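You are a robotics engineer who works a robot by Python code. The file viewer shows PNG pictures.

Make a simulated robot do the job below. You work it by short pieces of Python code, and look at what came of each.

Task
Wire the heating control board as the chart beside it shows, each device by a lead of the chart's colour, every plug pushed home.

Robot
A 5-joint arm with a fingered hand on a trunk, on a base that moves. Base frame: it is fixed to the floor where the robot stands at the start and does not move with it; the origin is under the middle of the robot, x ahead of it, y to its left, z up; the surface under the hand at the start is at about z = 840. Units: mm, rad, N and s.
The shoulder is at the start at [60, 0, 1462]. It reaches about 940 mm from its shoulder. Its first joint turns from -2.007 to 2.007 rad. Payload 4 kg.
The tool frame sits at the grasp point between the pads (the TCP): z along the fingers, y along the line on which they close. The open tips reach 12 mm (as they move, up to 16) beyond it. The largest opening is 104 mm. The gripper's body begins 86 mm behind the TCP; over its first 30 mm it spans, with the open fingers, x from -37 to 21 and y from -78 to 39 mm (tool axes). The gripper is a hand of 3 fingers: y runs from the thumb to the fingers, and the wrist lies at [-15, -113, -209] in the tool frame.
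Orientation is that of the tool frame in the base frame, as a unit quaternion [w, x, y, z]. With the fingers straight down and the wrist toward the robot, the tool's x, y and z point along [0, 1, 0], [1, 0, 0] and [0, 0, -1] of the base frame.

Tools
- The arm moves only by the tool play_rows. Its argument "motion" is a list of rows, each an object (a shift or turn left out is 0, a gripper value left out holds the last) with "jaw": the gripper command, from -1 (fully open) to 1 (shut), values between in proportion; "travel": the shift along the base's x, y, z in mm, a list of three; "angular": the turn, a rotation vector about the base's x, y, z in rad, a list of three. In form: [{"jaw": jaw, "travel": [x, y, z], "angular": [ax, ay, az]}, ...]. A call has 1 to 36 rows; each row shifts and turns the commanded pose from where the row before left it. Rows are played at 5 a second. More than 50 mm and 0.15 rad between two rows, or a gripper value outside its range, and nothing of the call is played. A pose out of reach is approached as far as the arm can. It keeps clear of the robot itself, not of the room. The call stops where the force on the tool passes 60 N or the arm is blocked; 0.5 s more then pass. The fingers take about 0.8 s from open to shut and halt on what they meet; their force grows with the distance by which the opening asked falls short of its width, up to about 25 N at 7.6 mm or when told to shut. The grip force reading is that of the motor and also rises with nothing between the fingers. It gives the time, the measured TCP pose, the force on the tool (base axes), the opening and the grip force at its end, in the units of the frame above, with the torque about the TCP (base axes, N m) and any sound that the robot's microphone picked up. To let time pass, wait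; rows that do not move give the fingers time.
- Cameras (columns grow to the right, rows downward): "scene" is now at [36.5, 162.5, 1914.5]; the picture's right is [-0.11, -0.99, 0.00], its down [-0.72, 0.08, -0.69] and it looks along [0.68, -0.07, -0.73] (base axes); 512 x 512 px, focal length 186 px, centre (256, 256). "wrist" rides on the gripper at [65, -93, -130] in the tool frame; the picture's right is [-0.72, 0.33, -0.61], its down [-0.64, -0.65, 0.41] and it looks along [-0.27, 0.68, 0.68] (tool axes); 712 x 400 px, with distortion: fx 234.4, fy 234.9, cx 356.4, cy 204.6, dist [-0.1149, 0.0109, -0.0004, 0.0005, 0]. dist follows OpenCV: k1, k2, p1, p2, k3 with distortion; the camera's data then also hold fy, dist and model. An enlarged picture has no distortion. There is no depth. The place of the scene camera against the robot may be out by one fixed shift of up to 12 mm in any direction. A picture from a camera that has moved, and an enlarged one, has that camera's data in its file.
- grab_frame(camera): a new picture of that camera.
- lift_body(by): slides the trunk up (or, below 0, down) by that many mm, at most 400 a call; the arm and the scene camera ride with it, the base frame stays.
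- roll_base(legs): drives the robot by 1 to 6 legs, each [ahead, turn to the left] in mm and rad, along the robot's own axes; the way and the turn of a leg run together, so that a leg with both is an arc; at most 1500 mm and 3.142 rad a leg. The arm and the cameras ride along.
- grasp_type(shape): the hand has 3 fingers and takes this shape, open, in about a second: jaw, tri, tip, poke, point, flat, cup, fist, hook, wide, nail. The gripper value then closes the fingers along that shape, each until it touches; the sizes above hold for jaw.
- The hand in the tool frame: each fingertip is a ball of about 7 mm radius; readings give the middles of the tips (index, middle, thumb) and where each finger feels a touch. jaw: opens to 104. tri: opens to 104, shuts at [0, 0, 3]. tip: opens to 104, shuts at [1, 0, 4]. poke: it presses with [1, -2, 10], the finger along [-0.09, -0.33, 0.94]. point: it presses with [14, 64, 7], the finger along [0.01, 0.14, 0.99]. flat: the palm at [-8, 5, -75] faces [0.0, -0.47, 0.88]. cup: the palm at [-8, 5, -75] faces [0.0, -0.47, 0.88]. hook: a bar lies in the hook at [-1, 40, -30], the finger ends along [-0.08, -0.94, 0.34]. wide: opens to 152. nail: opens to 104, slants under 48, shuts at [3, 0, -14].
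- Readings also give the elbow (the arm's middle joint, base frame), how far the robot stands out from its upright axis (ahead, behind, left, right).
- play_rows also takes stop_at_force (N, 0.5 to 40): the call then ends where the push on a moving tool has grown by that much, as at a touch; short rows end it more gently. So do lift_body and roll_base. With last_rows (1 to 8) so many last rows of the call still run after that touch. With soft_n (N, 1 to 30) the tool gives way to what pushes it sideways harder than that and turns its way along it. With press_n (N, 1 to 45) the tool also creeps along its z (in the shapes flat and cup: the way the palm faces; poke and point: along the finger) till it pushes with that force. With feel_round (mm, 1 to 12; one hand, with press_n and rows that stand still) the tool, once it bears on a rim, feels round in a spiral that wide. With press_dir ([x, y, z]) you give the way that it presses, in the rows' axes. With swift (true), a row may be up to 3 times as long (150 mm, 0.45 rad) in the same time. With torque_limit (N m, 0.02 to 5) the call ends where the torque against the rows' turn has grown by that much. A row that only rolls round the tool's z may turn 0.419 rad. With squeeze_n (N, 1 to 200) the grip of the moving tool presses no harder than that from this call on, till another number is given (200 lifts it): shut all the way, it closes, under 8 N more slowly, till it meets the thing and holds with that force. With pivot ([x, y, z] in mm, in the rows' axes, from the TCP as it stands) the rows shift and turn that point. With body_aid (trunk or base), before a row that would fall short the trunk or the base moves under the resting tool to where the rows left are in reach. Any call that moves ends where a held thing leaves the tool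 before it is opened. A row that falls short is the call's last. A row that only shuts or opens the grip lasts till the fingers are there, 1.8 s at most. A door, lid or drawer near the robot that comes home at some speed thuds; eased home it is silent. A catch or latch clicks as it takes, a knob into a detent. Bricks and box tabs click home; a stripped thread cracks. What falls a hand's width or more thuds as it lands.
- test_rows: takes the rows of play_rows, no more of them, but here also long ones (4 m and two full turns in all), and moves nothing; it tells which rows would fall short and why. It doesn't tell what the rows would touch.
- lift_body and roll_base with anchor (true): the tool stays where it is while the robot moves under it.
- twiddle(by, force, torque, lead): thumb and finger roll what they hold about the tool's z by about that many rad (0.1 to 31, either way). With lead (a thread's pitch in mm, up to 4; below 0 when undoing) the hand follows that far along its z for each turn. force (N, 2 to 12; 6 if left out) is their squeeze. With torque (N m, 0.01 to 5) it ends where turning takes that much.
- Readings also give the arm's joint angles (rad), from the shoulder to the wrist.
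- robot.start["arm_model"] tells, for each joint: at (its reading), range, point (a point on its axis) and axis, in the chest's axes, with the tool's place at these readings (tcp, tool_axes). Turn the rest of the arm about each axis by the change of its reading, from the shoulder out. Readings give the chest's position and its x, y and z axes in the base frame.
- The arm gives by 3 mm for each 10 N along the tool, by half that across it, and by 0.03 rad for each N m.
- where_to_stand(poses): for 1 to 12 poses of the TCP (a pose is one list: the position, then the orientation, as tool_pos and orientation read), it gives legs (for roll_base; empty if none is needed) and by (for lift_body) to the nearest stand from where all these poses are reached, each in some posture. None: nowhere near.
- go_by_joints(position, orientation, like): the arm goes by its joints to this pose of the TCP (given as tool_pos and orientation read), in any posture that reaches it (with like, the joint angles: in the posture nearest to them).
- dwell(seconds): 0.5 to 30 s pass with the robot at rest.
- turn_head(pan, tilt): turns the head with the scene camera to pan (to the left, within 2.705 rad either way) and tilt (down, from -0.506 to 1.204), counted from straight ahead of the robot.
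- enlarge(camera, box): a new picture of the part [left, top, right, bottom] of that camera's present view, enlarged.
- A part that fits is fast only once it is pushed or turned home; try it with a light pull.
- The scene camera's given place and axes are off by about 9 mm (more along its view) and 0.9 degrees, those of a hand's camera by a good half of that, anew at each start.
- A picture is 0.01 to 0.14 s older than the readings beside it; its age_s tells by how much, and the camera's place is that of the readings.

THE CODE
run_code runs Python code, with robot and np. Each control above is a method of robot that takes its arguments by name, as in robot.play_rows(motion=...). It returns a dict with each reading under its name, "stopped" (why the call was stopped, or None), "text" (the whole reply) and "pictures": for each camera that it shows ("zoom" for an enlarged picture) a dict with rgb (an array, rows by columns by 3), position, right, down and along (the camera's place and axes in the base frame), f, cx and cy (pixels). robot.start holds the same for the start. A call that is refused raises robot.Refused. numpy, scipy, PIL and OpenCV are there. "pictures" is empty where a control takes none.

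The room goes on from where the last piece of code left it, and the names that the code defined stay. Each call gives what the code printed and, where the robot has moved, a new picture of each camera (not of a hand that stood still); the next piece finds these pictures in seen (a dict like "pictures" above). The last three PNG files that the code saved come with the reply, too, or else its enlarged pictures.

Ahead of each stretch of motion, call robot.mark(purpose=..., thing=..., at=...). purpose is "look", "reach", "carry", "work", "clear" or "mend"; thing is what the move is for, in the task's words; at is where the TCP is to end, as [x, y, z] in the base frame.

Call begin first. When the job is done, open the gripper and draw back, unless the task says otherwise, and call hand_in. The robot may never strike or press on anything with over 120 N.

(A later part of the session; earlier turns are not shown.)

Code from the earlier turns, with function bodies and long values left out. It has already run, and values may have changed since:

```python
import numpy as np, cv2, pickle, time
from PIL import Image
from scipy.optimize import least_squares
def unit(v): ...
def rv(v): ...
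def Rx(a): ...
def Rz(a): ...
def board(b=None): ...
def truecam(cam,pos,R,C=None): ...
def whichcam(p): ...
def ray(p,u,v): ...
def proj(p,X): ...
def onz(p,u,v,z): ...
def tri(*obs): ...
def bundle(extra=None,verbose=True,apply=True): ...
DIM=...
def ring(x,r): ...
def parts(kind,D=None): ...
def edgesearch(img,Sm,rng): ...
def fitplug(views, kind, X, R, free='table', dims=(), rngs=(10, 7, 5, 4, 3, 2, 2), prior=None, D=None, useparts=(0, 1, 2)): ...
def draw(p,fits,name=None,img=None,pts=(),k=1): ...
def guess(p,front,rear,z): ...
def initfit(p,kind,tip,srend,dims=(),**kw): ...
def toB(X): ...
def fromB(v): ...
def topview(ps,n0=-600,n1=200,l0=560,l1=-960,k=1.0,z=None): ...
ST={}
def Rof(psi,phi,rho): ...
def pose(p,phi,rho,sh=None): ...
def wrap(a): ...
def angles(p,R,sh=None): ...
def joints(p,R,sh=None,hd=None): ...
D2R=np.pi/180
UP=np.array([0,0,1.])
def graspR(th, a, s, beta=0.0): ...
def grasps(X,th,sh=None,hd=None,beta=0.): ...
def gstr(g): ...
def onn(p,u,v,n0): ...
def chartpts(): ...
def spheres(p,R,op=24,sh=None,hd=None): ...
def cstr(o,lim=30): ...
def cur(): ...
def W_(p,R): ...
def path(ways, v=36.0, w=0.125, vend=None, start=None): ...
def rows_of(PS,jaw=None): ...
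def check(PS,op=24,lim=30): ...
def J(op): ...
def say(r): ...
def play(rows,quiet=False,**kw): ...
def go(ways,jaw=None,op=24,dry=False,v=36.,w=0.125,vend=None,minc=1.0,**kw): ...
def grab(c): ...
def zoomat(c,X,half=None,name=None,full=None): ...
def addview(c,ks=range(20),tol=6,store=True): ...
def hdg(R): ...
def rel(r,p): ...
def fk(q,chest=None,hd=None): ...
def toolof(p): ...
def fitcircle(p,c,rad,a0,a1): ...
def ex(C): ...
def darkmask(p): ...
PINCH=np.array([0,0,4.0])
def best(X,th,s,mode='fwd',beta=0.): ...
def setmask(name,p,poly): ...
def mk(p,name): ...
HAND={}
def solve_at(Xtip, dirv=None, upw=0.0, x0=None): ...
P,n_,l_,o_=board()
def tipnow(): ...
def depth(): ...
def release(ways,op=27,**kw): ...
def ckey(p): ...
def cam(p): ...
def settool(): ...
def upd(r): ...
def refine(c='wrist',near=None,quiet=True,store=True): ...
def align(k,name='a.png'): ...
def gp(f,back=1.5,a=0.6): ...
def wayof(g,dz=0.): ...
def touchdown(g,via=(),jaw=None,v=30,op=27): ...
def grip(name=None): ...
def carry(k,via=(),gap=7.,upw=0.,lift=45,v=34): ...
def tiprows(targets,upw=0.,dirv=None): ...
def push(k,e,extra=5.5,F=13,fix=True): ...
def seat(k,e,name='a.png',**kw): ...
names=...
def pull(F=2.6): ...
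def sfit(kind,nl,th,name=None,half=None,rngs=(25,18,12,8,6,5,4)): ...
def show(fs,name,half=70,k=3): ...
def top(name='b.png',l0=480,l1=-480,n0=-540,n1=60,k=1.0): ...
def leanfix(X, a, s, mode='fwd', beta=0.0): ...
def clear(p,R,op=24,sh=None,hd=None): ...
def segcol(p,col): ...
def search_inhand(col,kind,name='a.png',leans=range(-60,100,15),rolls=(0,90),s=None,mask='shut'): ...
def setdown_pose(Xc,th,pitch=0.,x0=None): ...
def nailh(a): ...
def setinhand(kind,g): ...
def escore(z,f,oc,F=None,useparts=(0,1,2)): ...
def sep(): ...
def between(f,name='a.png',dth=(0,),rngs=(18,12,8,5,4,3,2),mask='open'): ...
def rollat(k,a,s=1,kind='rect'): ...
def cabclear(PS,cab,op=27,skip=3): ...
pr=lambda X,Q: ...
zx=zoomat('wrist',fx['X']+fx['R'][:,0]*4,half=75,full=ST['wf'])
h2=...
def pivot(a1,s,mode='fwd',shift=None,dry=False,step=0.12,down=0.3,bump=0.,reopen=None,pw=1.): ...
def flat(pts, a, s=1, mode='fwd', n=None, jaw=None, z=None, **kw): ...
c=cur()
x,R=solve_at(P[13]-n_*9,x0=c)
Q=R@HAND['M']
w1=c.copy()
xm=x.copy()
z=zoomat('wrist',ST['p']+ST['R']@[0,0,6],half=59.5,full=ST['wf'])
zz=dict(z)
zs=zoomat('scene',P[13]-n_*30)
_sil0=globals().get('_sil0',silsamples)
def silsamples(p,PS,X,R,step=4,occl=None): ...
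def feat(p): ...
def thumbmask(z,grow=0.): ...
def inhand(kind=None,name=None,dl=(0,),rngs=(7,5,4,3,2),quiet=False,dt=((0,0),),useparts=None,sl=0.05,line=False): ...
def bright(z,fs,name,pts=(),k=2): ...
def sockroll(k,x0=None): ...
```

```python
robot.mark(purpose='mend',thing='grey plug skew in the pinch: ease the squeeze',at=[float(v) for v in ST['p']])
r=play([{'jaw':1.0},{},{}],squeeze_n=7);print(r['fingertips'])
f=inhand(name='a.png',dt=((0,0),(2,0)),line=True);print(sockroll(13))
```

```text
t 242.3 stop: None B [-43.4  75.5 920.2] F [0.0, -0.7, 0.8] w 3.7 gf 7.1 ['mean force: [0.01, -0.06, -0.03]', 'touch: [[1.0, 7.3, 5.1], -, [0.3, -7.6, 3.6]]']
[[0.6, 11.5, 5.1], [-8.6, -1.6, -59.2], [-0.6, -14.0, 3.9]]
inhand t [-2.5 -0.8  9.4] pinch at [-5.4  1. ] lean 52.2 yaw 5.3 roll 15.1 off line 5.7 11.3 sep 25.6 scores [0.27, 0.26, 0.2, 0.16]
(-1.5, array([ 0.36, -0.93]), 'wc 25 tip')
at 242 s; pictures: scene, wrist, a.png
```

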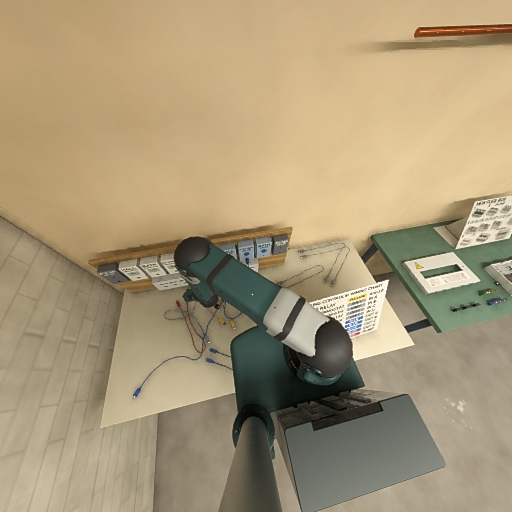

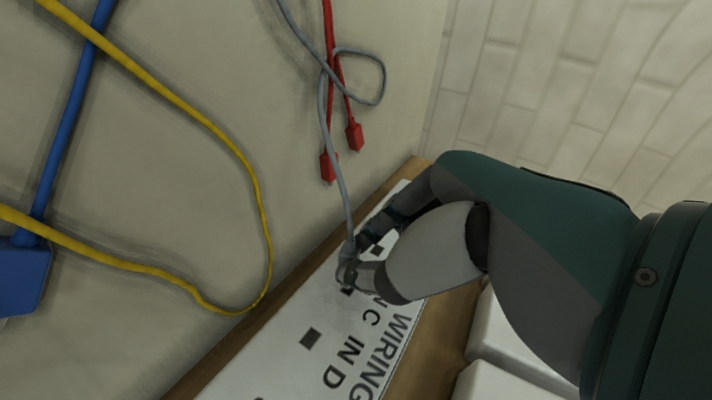

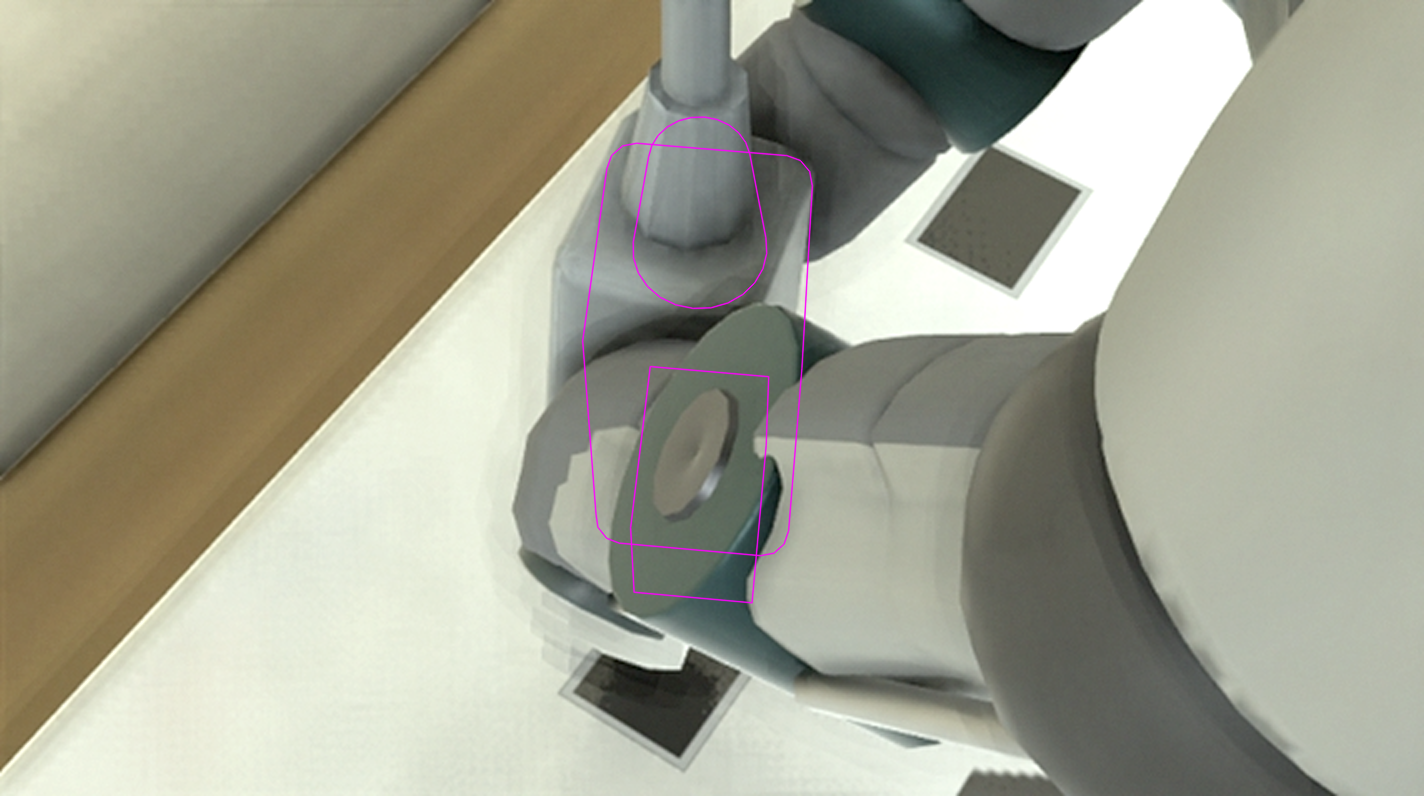

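```python
def refit_any(name='a.png',lean=52,yaws=(-12,-4),rolls=(-10,0),dt=((2,0),(5,0)),s=1,kind='rect',sl=0.3):
    res=[]
    for ya in yaws:
        for ro in rolls:
            M=graspR(0,lean*D2R,s).T@Rz(ya*D2R*s)@Rx(-ro*D2R*s);HAND.update(kind=kind,M=M,t=PINCH+M@np.array([1.0,0,-2.0]))
            f=inhand(dt=dt,quiet=True,sl=sl,rngs=(12,8,5,4,3,2));res.append((f['sc'],dict(HAND)))
    print([round(r[0],2) for r in res]);HAND.update(max(res,key=lambda r:r[0])[1]);return inhand(name=name,sl=sl,rngs=(3,2,2))
f=refit_any();print(sockroll(13))
```

```text
[0.65, 0.62, 0.64, 0.65]
inhand t [-0.8 -1.8  9.5] pinch at [-4.4  2.4] lean 51.0 yaw -8.0 roll 2.3 off line -7.6 -1.5 sep 25.6 scores [0.64]
(-18.1, array([ 0.73, -1.34]), 'wc 23 tip')
at 242 s; pictures: a.png
```

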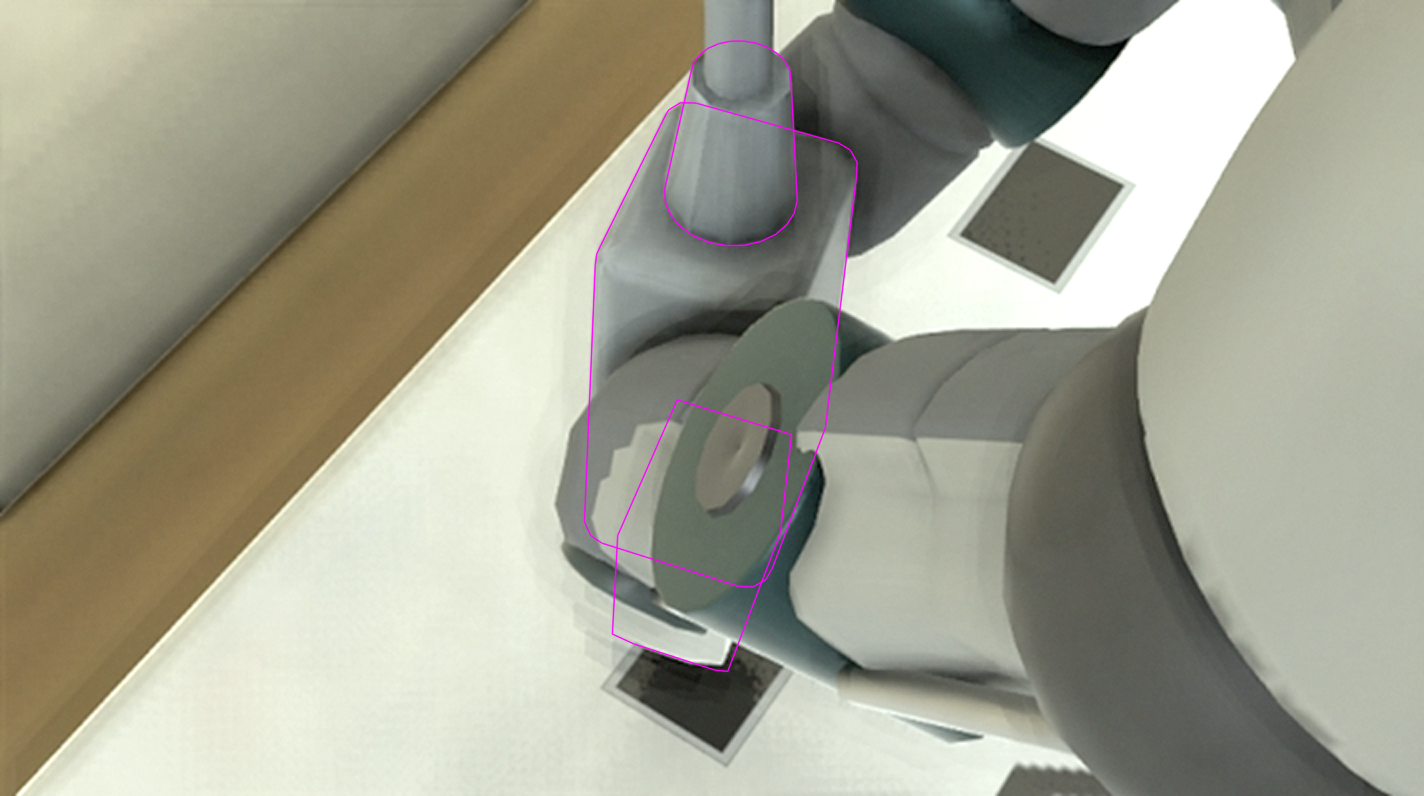

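```python
z=HAND['z']
def onboard(z,u,v,n=0.):
    o,d=ray(z,u,v);return toB(o+d*((P[10]+n_*n-o)@n_)/(d@n_))
for c in [(1034,145),(1128,186),(1058,284),(958,234)]: print(np.round(onboard(z,c[0]/2-0.25,c[1]/2-0.25)-toB(P[12]),2))
for c in [(616,686),(724,752)]: print(np.round(onboard(z,c[0]/2-0.25,c[1]/2-0.25)-toB(P[13]),2))
def att(R):
    Q=R@HAND['M'];return np.round(np.degrees([np.arcsin(Q[:,0]@l_),np.arcsin(Q[2,0]),np.arctan2(Q[2,1],Q[2,2])]),1)
for upw in (0,0.5,1,2,5):
    x,R=solve_at(P[13]-n_*4,upw=upw,x0=cur());print(upw,np.round(x[3:],2),'yaw,pitch,roll',att(R),cstr(clear(x[:3],R,14)))
print(att(ST['R']),np.round(toB(tipnow())-toB(P[13]),1))
```

```text
[-0.    6.07 -4.05]
[-0.    6.56  4.8 ]
[-0.   -6.34  4.76]
[-0.   -6.42 -4.64]
[ 0.   -6.33 -4.48]
[ 0.   -6.28  4.6 ]
0 [ 0.73 -1.34] yaw,pitch,roll [ -0.    0.  -17.6] wc 27 tip
0.5 [ 0.58 -1.23] yaw,pitch,roll [-4.1  2.1 -8.1] wc 29 tip
1 [ 0.5  -1.17] yaw,pitch,roll [-6.2  2.8 -2.6] wc 30 tip
2 [ 0.47 -1.14] yaw,pitch,roll [-6.9  3.  -0.7] wc 30 tip
5 [ 0.46 -1.14] yaw,pitch,roll [-7.1  3.  -0.1] wc 30 tip
[ -1.6   0.  -14.5] [-8.5 -2.3 -0.7]
at 242 s; pictures: none, as the robot has not moved
```

```python
open('lib23.py','w').write('''
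def att(R=None):
    Q=(ST['R'] if R is None else R)@HAND['M'];return np.round(np.degrees([np.arcsin(Q[:,0]@l_),np.arcsin(Q[2,0]),wrap(2*np.arctan2(Q[2,1],Q[2,2]))/2]),1)
def solve2(Xtip,wr=1.,x0=None,wp=2.):
    M=HAND['M'];tp=HAND['tip']
    def res(x):
        R=pose(x[:3],x[3],x[4]);Q=R@M
        return np.r_[x[:3]+R@tp-Xtip,Q[:,0]@l_*100,Q[2,0]*100*wp,Q[2,1]*100*wr,(1-Q[:,0]@n_)*100]
    x=least_squares(res,cur() if x0 is None else x0).x;return x,pose(x[:3],x[3],x[4])
def square(k,gap=3.5,wr=1.,name='a.png',**kw):
    x,R=solve2(P[k]-n_*gap,wr);c=cur();R0_=pose(c[:3],c[3],c[4]);t0=c[:3]+R0_@HAND['tip'];t1=x[:3]+R@HAND['tip'];N=max(2,int(np.abs(x-c)[3:].max()/0.07)+1);PS=[]
    for t in np.linspace(0,1,N+1):
        a=c+(x-c)*t;p=a[:3]
        for _ in range(3): Ri=pose(p,a[3],a[4]);p=t0+(t1-t0)*t-Ri@HAND['tip']
        PS.append((p,Ri))
    check(PS,14,20);robot.mark(purpose='carry',thing='square the plug to '+names[k],at=[float(v) for v in x[:3]]);play(rows_of(PS));return look(k,name,**kw)
def look(k,name='a.png',**kw):
    refine(near=P[k]);inhand(**kw);HAND['S']=P[k];e=tipnow()-P[k];print('tip-socket n,l,z',np.round([e@n_,e@l_,e[2]],2),'| yaw,pitch,roll',att())
    if name:
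        cs=[P[k]+l_*a*6.35+UP*b*4.6 for a in(-1,1) for b in(-1,1)] if k%10<5 else [P[k]]
        bright(HAND['z'],[HAND['f']],name,pts=cs)
    return e
def shiftrows(ds):
    c=cur();return rows_of([(c[:3]+d,pose(c[:3]+d,c[3],c[4])) for d in [np.zeros(3)]+list(ds)])
''');exec(open('lib23.py').read())
e=square(13,3.5,1.0,sl=0.3)
```

```text
rows 3 | 
t 243.5 stop: None B [-40.1  82.  920. ] F [-0.5, 0.1, -0.2] w 2.0 gf 7.1 ['touch: [[0.5, 5.7, 5.0], -, [-2.2, -9.4, 4.5]]']
wrist refined by [0, 10, 14] [-0.7 -0.7  0.5] [ 1.3 -1.   0.3] res 0.07
inhand t [-2.7 -2.1 10.2] pinch at [-5.7  2.3] lean 48.6 yaw -4.8 roll 7.5 off line -9.2 -0.0 sep 26.0 scores [0.6]
tip-socket n,l,z [-3.38  2.44  2.02] | yaw,pitch,roll [-3.8  3.  -7.8]
at 244 s; pictures: scene, wrist, a.png
```

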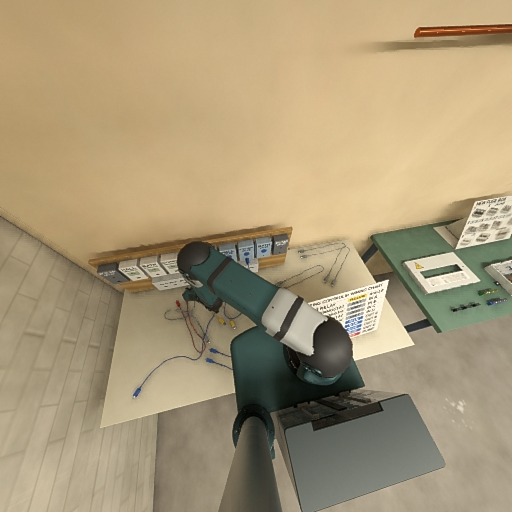

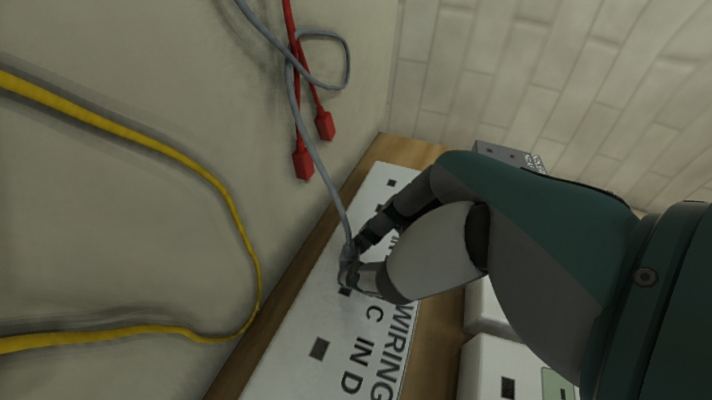

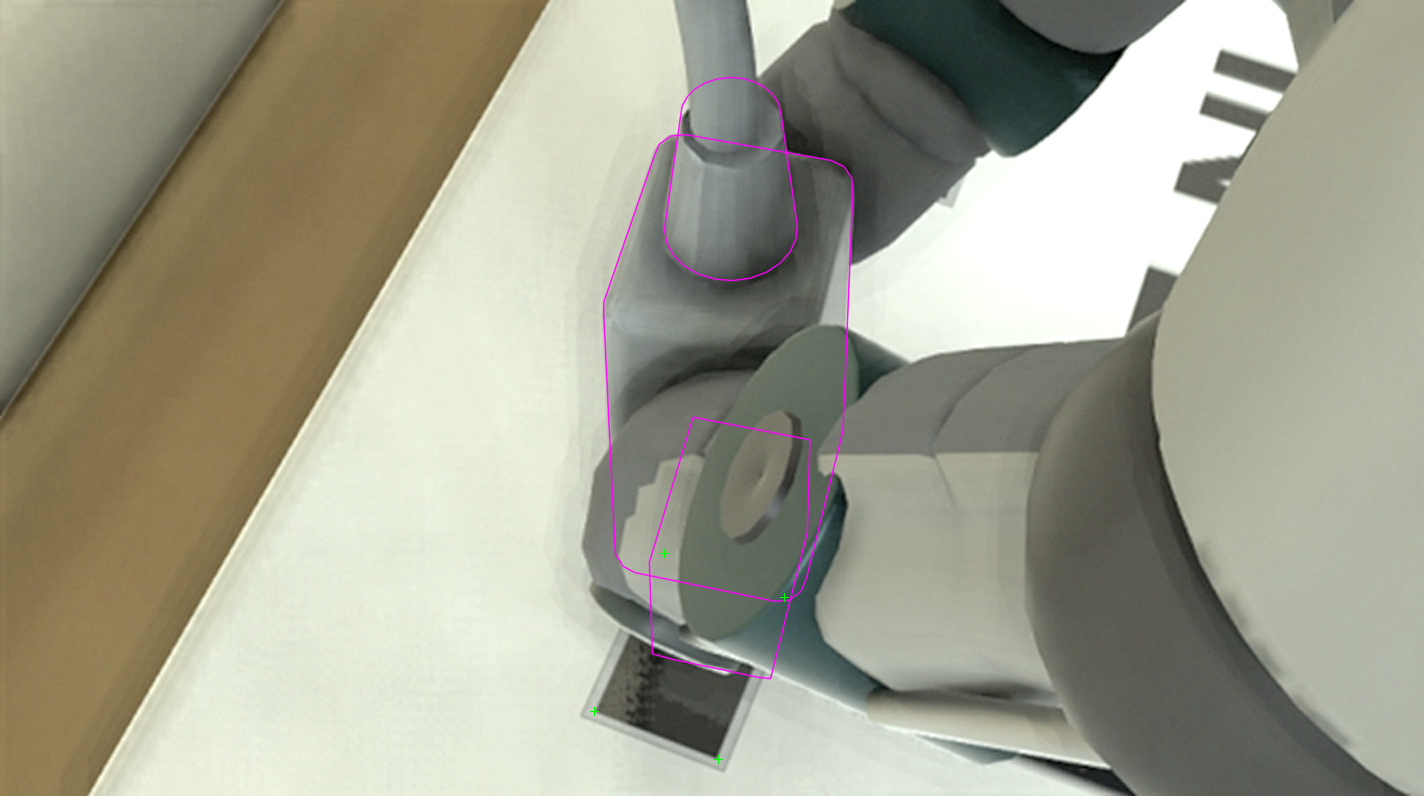

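```python
robot.play_rows.__name__ if False else None
_play=play
def play_sq(sq):
    global play
    play=lambda rows,**kw:_play(rows,**{**dict(squeeze_n=sq),**kw})
play_sq(10)
try: e=square(13,3.0,1.0,sl=0.3)
finally: play=_play
print(ST['r']['fingertips'])
```

```text
rows 2 | 
t 244.6 stop: None B [-40.3  83.  920.4] F [0.1, -0.3, 0.5] w 4.9 gf 9.9 ['touch: [[1.1, 5.9, 3.3], -, [-3.4, -7.7, 4.8]]']
wrist refined by [0, 4, 10, 11, 14] [-0.5 -0.2  0.1] [-1.2 -1.5  0.7] res 0.11
inhand t [-3.1 -2.   9.2] pinch at [-5.1  2. ] lean 48.6 yaw -0.8 roll 15.4 off line -3.6 3.4 sep 23.9 scores [0.65]
tip-socket n,l,z [-4.59  3.92  1.13] | yaw,pitch,roll [ -2.9   1.1 -10.7]
[[1.1, 10.1, 5.3], [-8.4, -2.1, -57.3], [-3.4, -13.3, 2.9]]
at 245 s; pictures: scene, wrist, a.png
```

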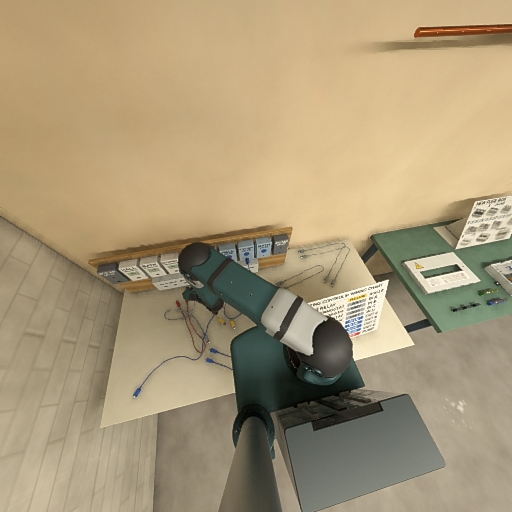

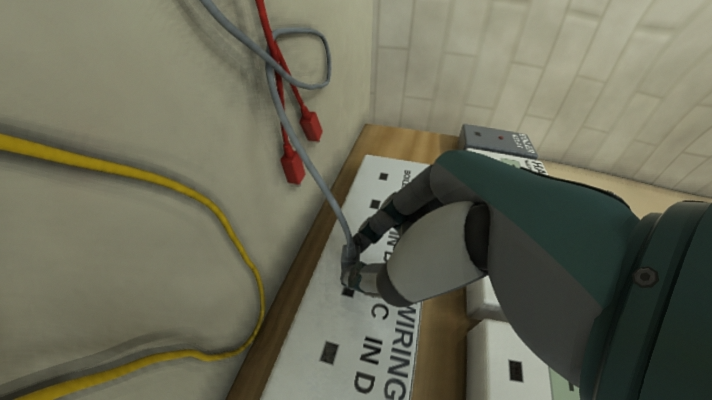

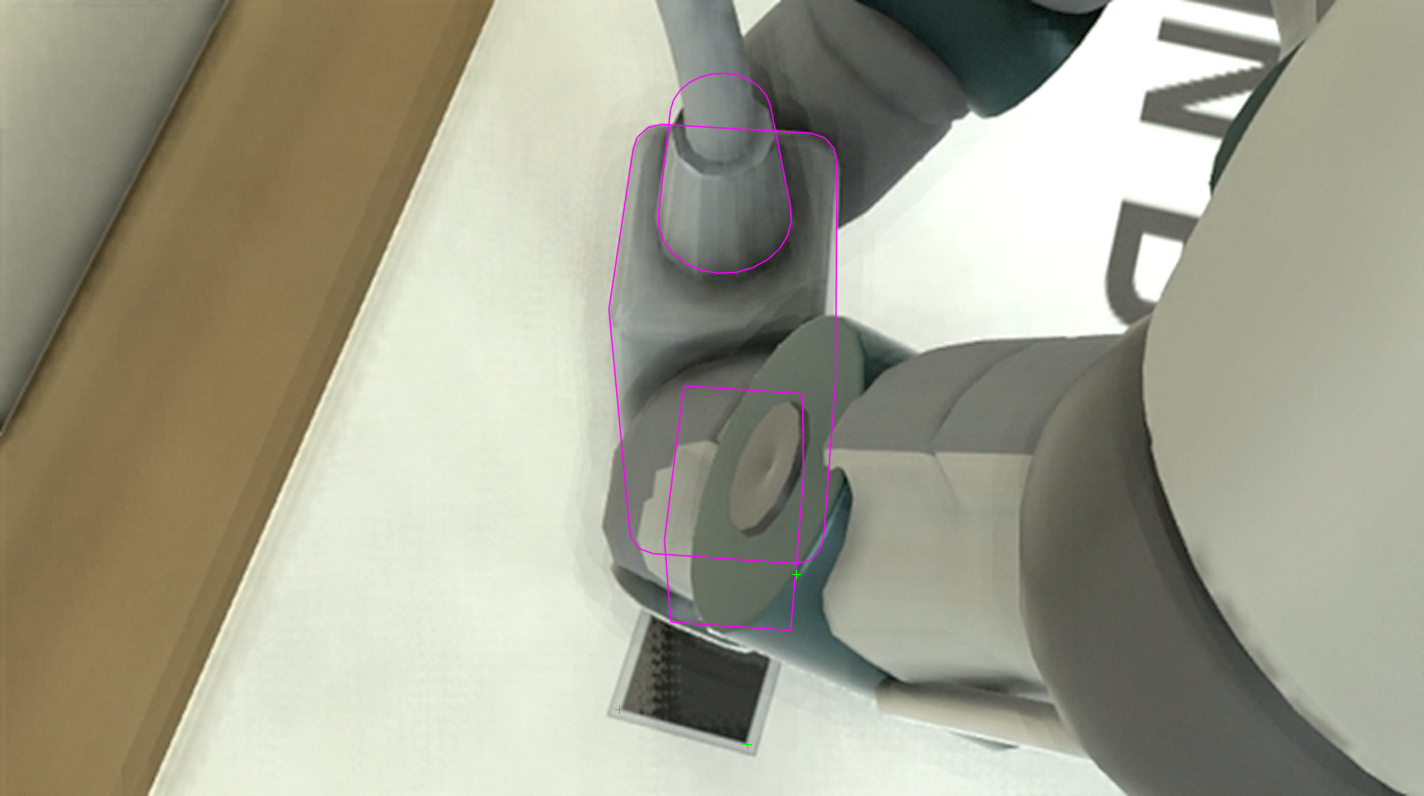

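```python
x,R=solve2(P[13]-n_*3,1.0);print(x[3:],att(R),cstr(clear(x[:3],R,14),40))
e=square(13,2.5,1.0,sl=0.3);print(ST['r']['fingertips'])
```

```text
[ 0.37 -0.91] [-6.5  0.6 -1.9] wc 29 tip
rows 2 | 
t 245.4 stop: None B [-39.6  81.  920.7] F [0.7, 0.0, 0.5] w 4.9 gf 10.5 ['touch: [[0.1, 5.7, 3.8], -, [-2.3, -8.0, 3.1]]']
wrist refined by [0, 1, 10, 11, 14] [-0.3  0.4  0.6] [-0.9 -0.8  1.3] res 0.09
inhand t [-2.3 -2.1  9.3] pinch at [-4.8  2.5] lean 50.4 yaw -0.1 roll 15.8 off line -2.5 3.7 sep 23.9 scores [0.66]
tip-socket n,l,z [-4.24  2.11 -1.18] | yaw,pitch,roll [-5.3 -1.1 -2.1]
[[1.1, 10.1, 5.3], [-8.4, -2.1, -57.3], [-3.4, -13.3, 2.9]]
at 245 s; pictures: scene, wrist, a.png
```

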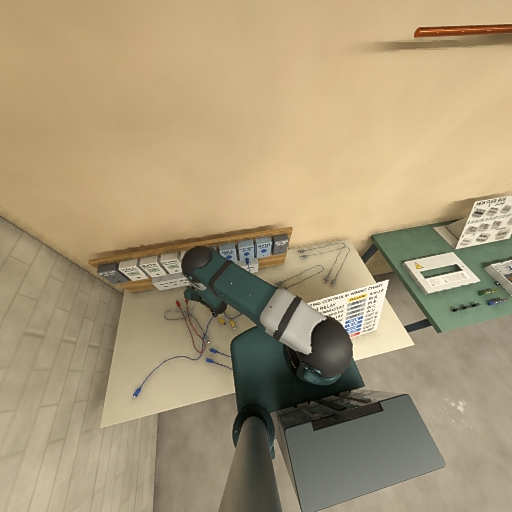

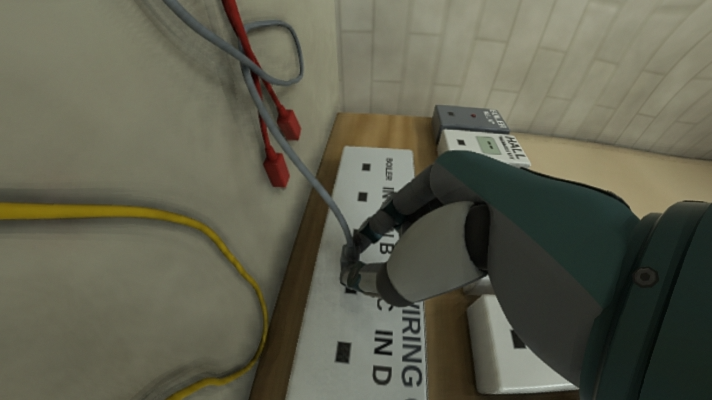

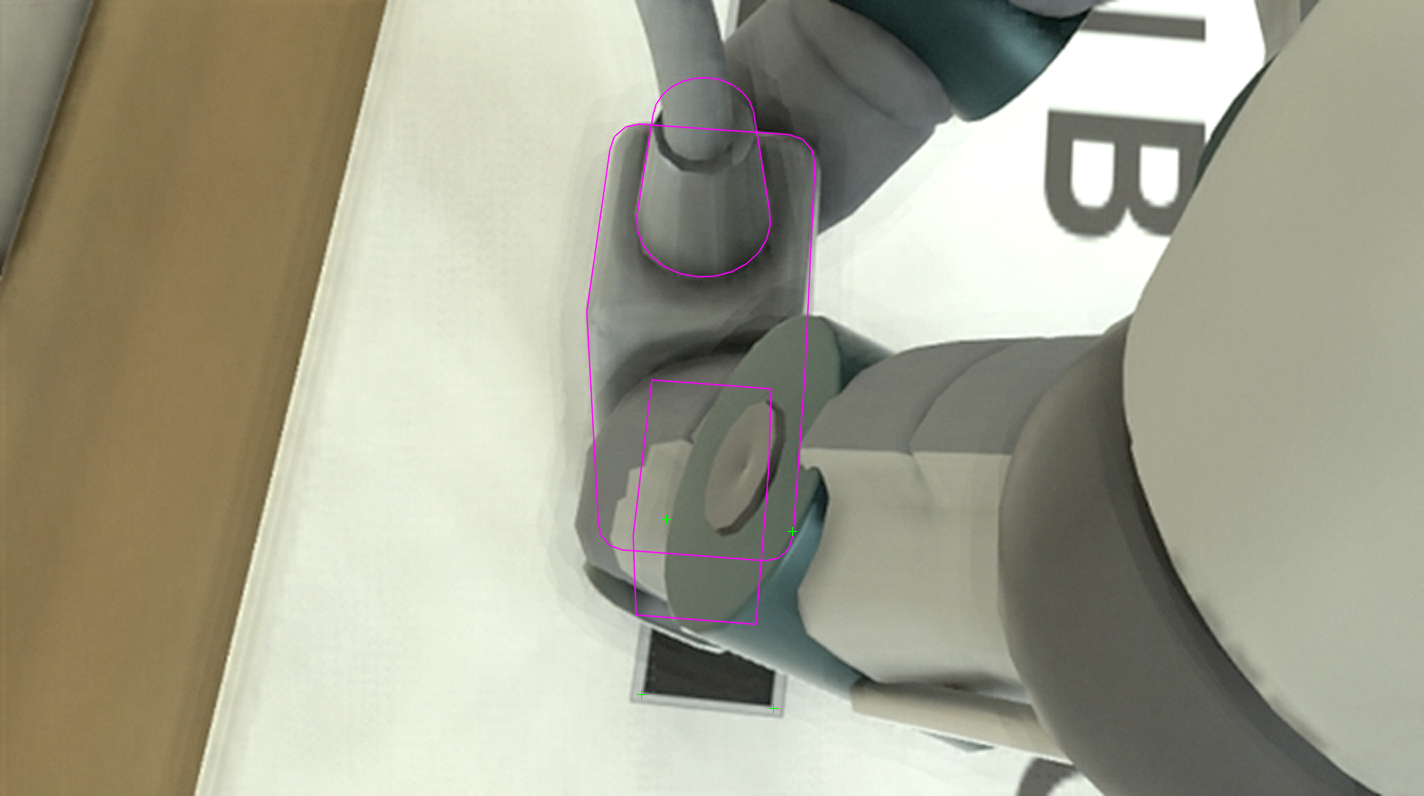

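```python
robot.mark(purpose='work',thing='push the grey plug into IN C',at=[float(x) for x in P[13]-n_*20])
lat=-l_*2.2+UP*0.5
r=play(shiftrows([lat+n_*1.5,lat+n_*3.5,lat+n_*5.5,lat+n_*7.5-l_*0.5,lat+n_*9.5-l_*1.5,lat+n_*11.5-l_*2.3]),stop_at_force=3.5)
e=look(13,sl=0.3)
```

```text
t 246.9 stop: stopped in row 5: the force on the tool changed by as much as was asked; the commanded pose now lies on the row's line, as far along as the tool got B [-34.4  78.9 920.1] F [-3.3, 0.4, 0.9] w 5.2 gf 10.2 ['touch: [[1.6, 6.7, 3.9], -, [-1.3, -9.1, 4.5]]']
wrist refined by [0, 1, 10, 11, 14] [-0.1 -0.6  0.4] [-0.  -0.9  0.7] res 0.05
inhand t [-1.6 -2.4  8.1] pinch at [-4.5  2.3] lean 50.5 yaw 3.8 roll 13.3 off line -3.9 1.8 sep 24.4 scores [0.57]
tip-socket n,l,z [-1.24  0.85 -0.29] | yaw,pitch,roll [-2.1 -0.3  0.3]
at 247 s; pictures: scene, wrist, a.png
```

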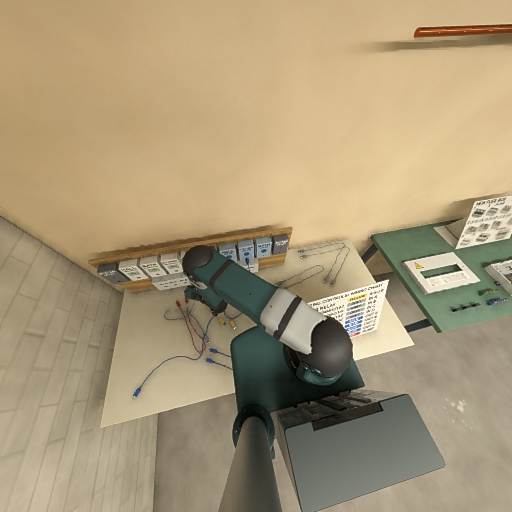

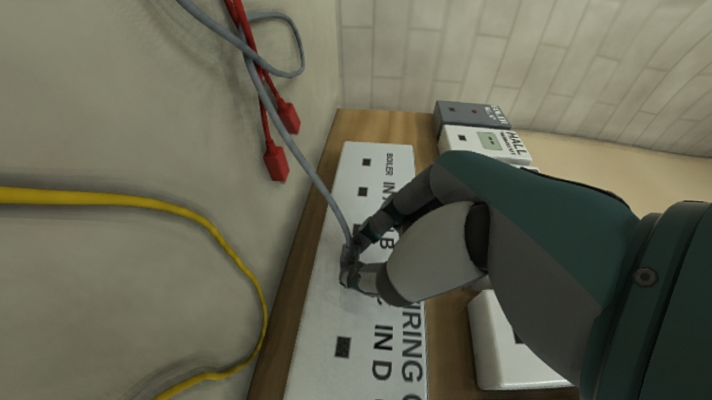

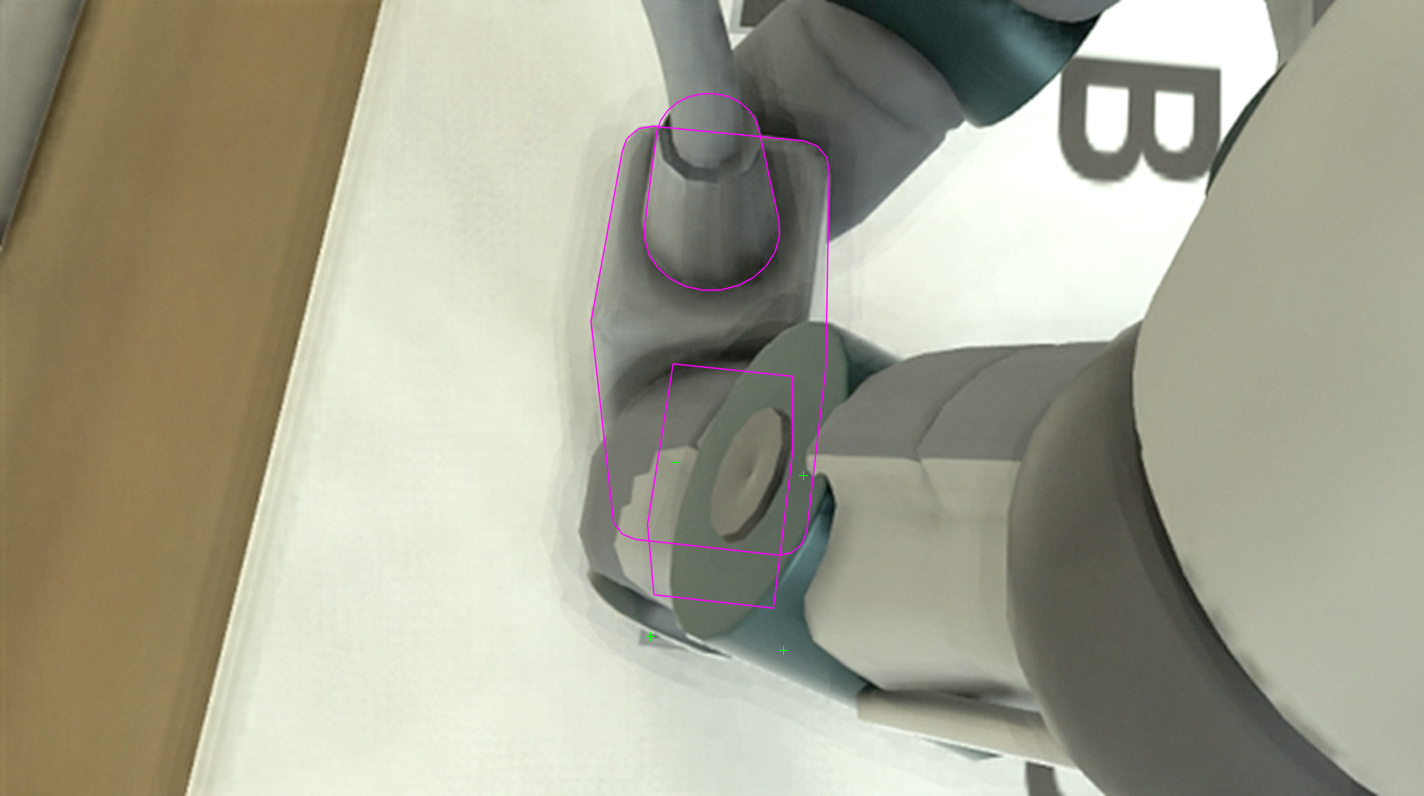

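```python
zs=zoomat('scene',P[13]-n_*30);draw(zs,[HAND['f']],'b.png',k=2)
print(ST['r']['fingertips'],toB(ST['p']))
keep=dict(HAND)
for ya in (-3,0,3,6):
    HAND.update(keep);M=keep['M'];cy=np.degrees(np.arcsin(M[1,0]));M=M@Rz((ya-cy)*D2R)
    p,R=ST['p'],ST['R'];z=keep['z'];oc=thumbmask(z);ft=np.array(ST['r']['fingertips']);tm=(ft[0]+ft[2])/2
    def prior(X,Q):
        t=R.T@(X-p);M_=R.T@Q
        return np.r_[((t-tm-[0,0.2,0])@M_[:,1])/0.03,(M_[1,0]-np.sin(ya*D2R))/0.002]
    f=fitplug([(z,oc)],'rect',p+R@keep['t'],R@M,free='all',rngs=(7,5,4,3,2,2),prior=prior,useparts=(0,2));tp=f['X']+f['R'][:,0]*26.9
    print(ya,np.round(toB(tp)-toB(P[13]),1),'med %.2f good %.2f sc %.2f'%(f['med'],f['good'],escore(z,f,oc,None,(0,2))))
HAND.update(keep)
Image.fromarray(bright(z,[],None,k=4)[150:1450,1050:1850]).save('a.png')
```

```text
[[2.4, 9.5, 3.5], [-8.4, -2.1, -57.3], [-3.4, -14.2, 2.9]] [-35.13  78.94 920.46]
-3 [-1.1 -3.1  0.2] med 0.22 good 0.90 sc 0.48
0 [-0.9 -1.5  0.3] med 0.23 good 0.88 sc 0.54
3 [-1.1  0.4 -0.1] med 0.19 good 0.85 sc 0.56
6 [-1.3  0.9 -0.3] med 0.22 good 0.89 sc 0.57
at 247 s; pictures: b.png, a.png
```

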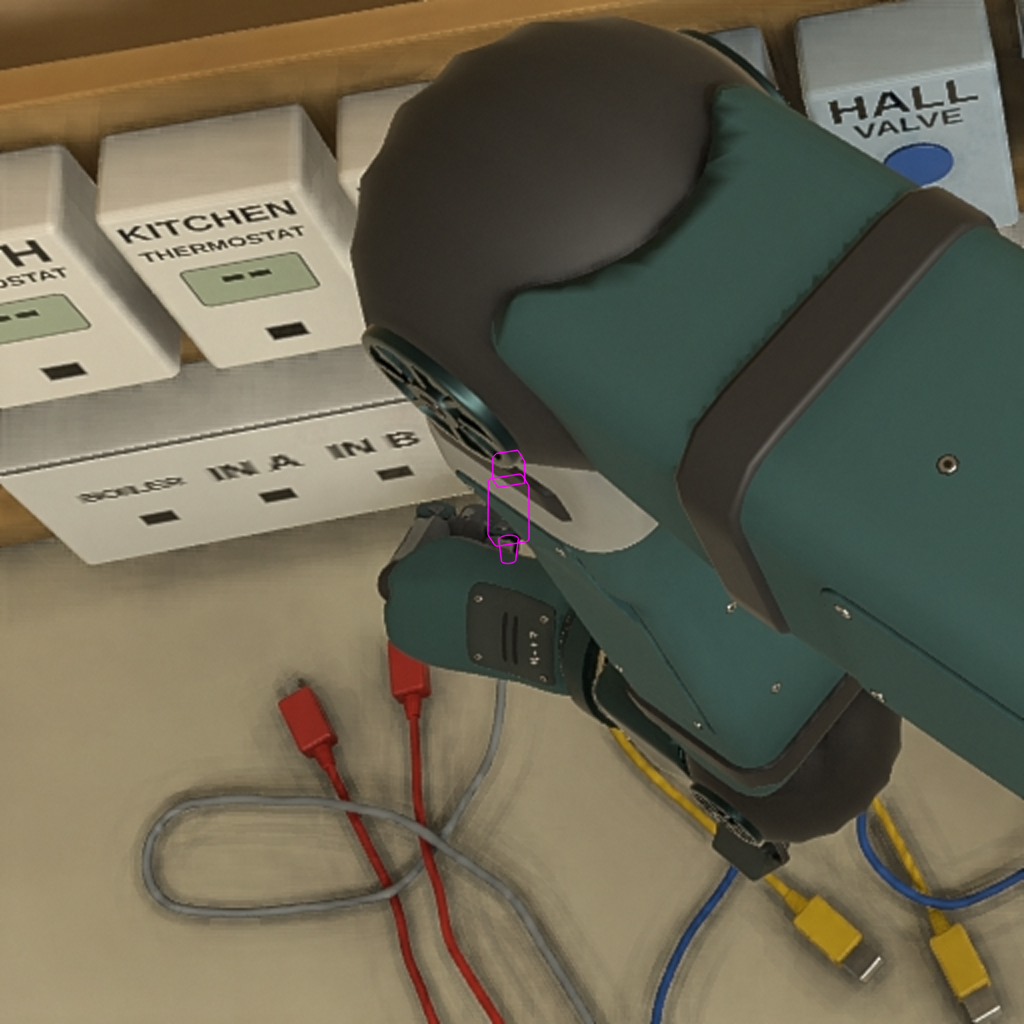

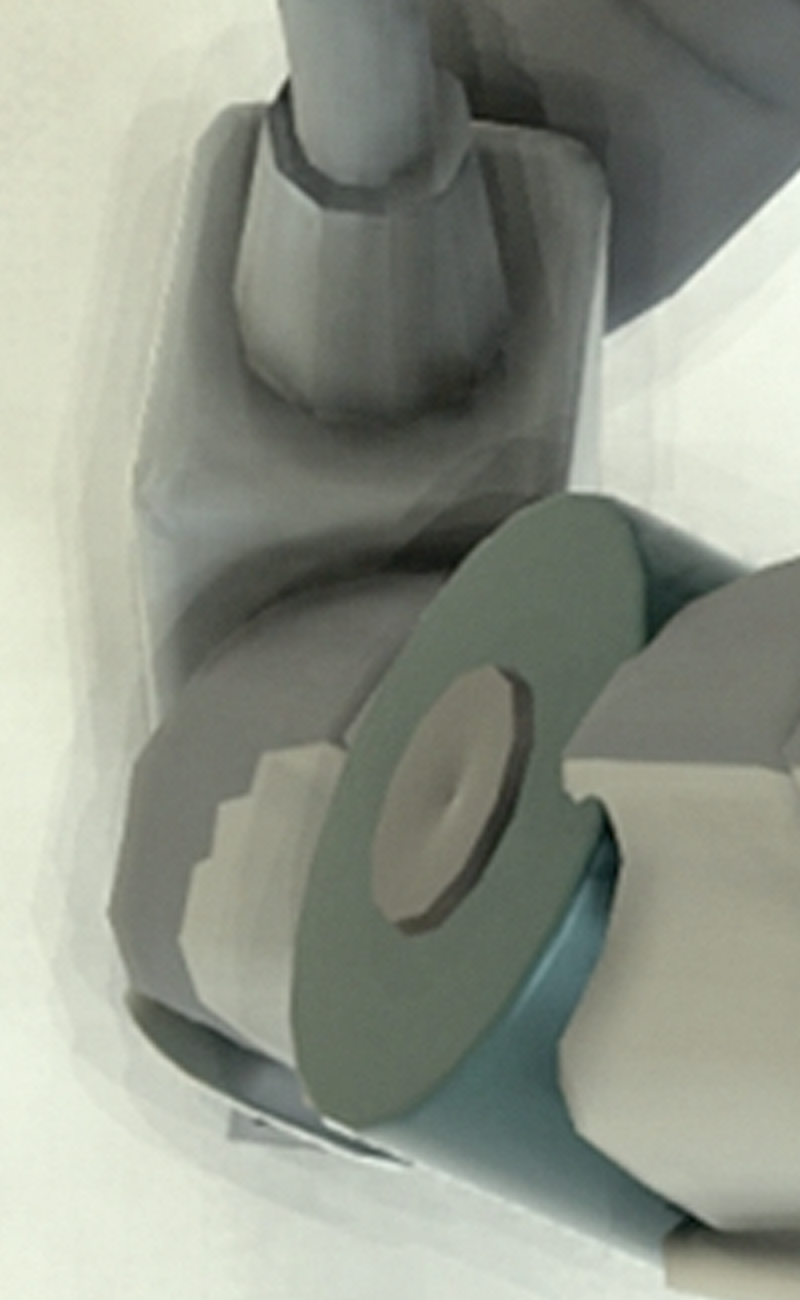

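```python
r=play(shiftrows([-n_*4.5-l_*0.6,-n_*4.5-l_*0.9]),quiet=True)
e=look(13,sl=0.3,name=None)
lat=l_*(-1.3-e@l_)+UP*(-0.5*e[2]);print(lat@l_,lat[2]);g0=-(e@n_)
r=play(shiftrows([lat+n_*(g0-2),lat+n_*(g0),lat+n_*(g0+2),lat+n_*(g0+4),lat+n_*(g0+6)-l_*0.8,lat+n_*(g0+8)-l_*1.6]),stop_at_force=3.5)
e=look(13,sl=0.3)
```

```text
wrist refined by [0, 1, 10, 11, 14] [-0.3 -0.6 -1. ] [-0.5 -0.1  0.8] res 0.13
inhand t [-1.9 -1.1 10.6] pinch at [-6.   2.7] lean 50.6 yaw -0.5 roll 6.9 off line -3.6 1.1 sep 25.8 scores [0.66]
tip-socket n,l,z [-1.73  0.31 -1.34] | yaw,pitch,roll [-6.  -1.4  6.8]
-1.6117322222482706 0.6714055897959383
t 249.4 stop: stopped in row 6: the force on the tool changed by as much as was asked; the commanded pose now lies on the row's line, as far along as the tool got B [-34.5  77.4 919.9] F [0.5, -0.1, 0.6] w 4.0 gf 10.4 ['touch: [[1.7, 7.2, 4.3], -, [-1.9, -6.5, 4.1]]']
wrist refined by [0, 1, 10, 11, 14] [-0.3 -0.2 -0.6] [-0.7 -0.4 -0.3] res 0.09
inhand t [-2.4 -0.3 10.4] pinch at [-5.9  2.5] lean 50.1 yaw 0.7 roll 16.8 off line -3.9 3.4 sep 24.0 scores [0.59]
tip-socket n,l,z [ 2.4  -0.98 -0.51] | yaw,pitch,roll [-5.4 -0.5 -3.3]
at 249 s; pictures: scene, wrist, a.png
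```

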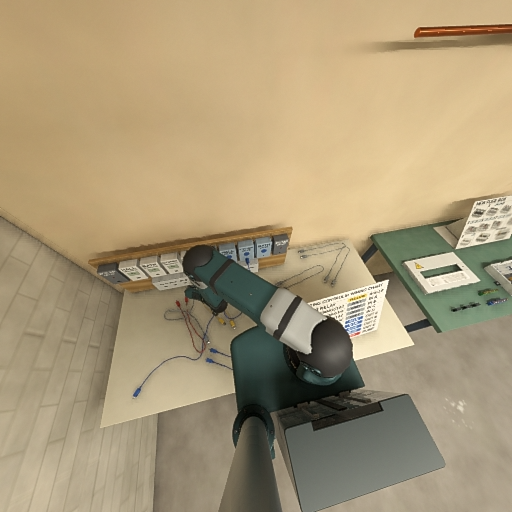

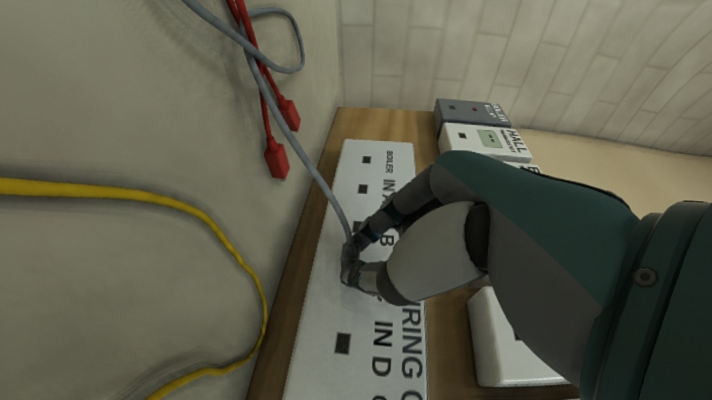

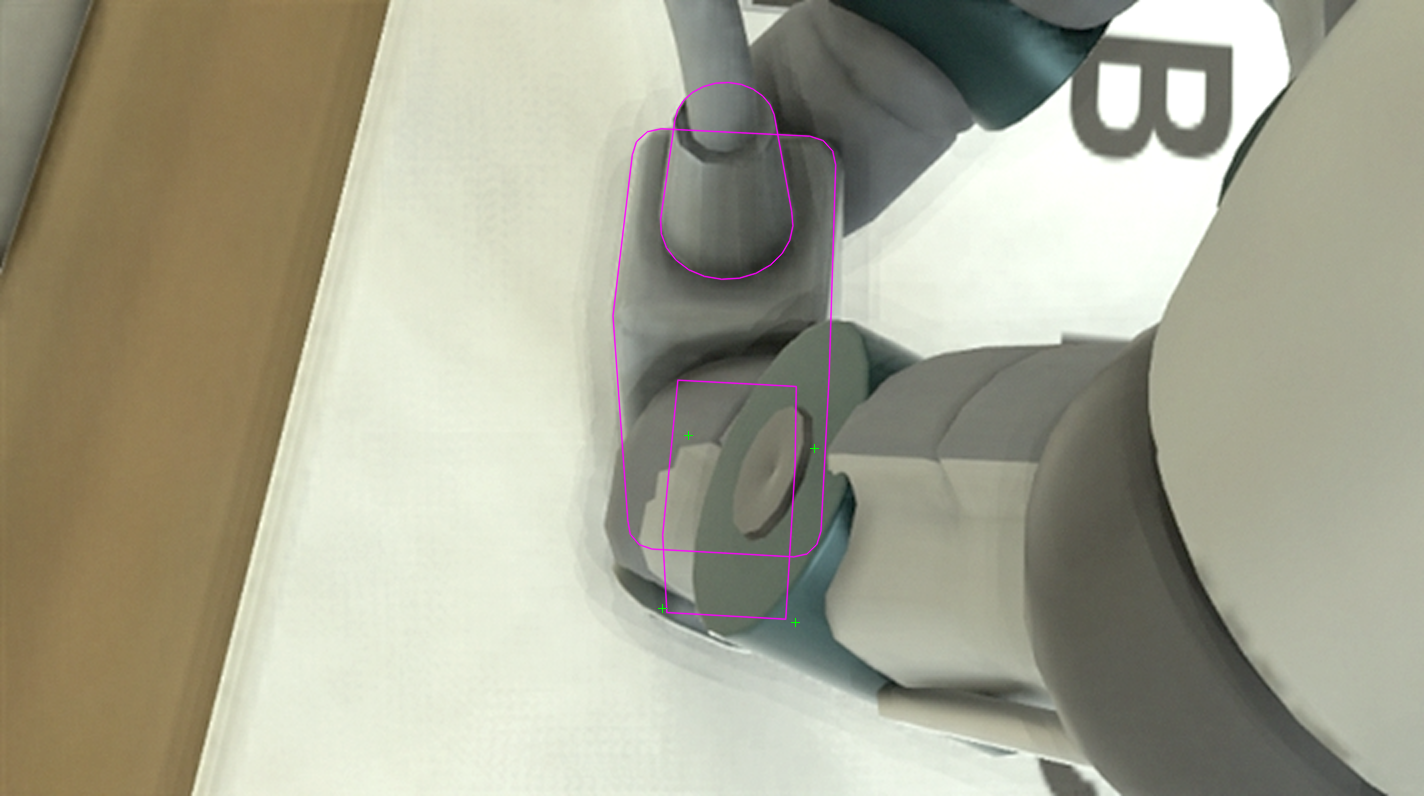

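```python
r=play(shiftrows([n_*1.5-l_*1.2,n_*3.5-l_*2.2,n_*5.5-l_*2.6]+[n_*d-l_*2.6 for d in (7.5,9.5,11.5,13.5,15.5,17.5)]),stop_at_force=13,squeeze_n=18)
e=look(13,sl=0.3,dt=((0,0),(-2,0)))
```

```text
t 251.6 stop: stopped in row 9: the force on the tool changed by as much as was asked; the commanded pose now lies on the row's line, as far along as the tool got B [-24.5  76.2 920.9] F [-3.0, 1.5, 0.1] w 2.9 gf 18.2 ['touch: [[0.8, 5.8, 5.0], -, [-3.2, -6.8, 3.5]]']
wrist refined by [0, 1, 10, 11, 12, 14] [-0.3 -0.6 -0.1] [ 0.7 -1.2  0.7] res 0.13
inhand t [-2.5 -0.3 10.2] pinch at [-5.4  2.3] lean 50.8 yaw 2.3 roll 16.0 off line -4.2 1.0 sep 23.6 scores [0.59, 0.56]
tip-socket n,l,z [10.71 -2.27  0.19] | yaw,pitch,roll [-4.5 -1.  -2.5]
at 252 s; pictures: scene, wrist, a.png
```

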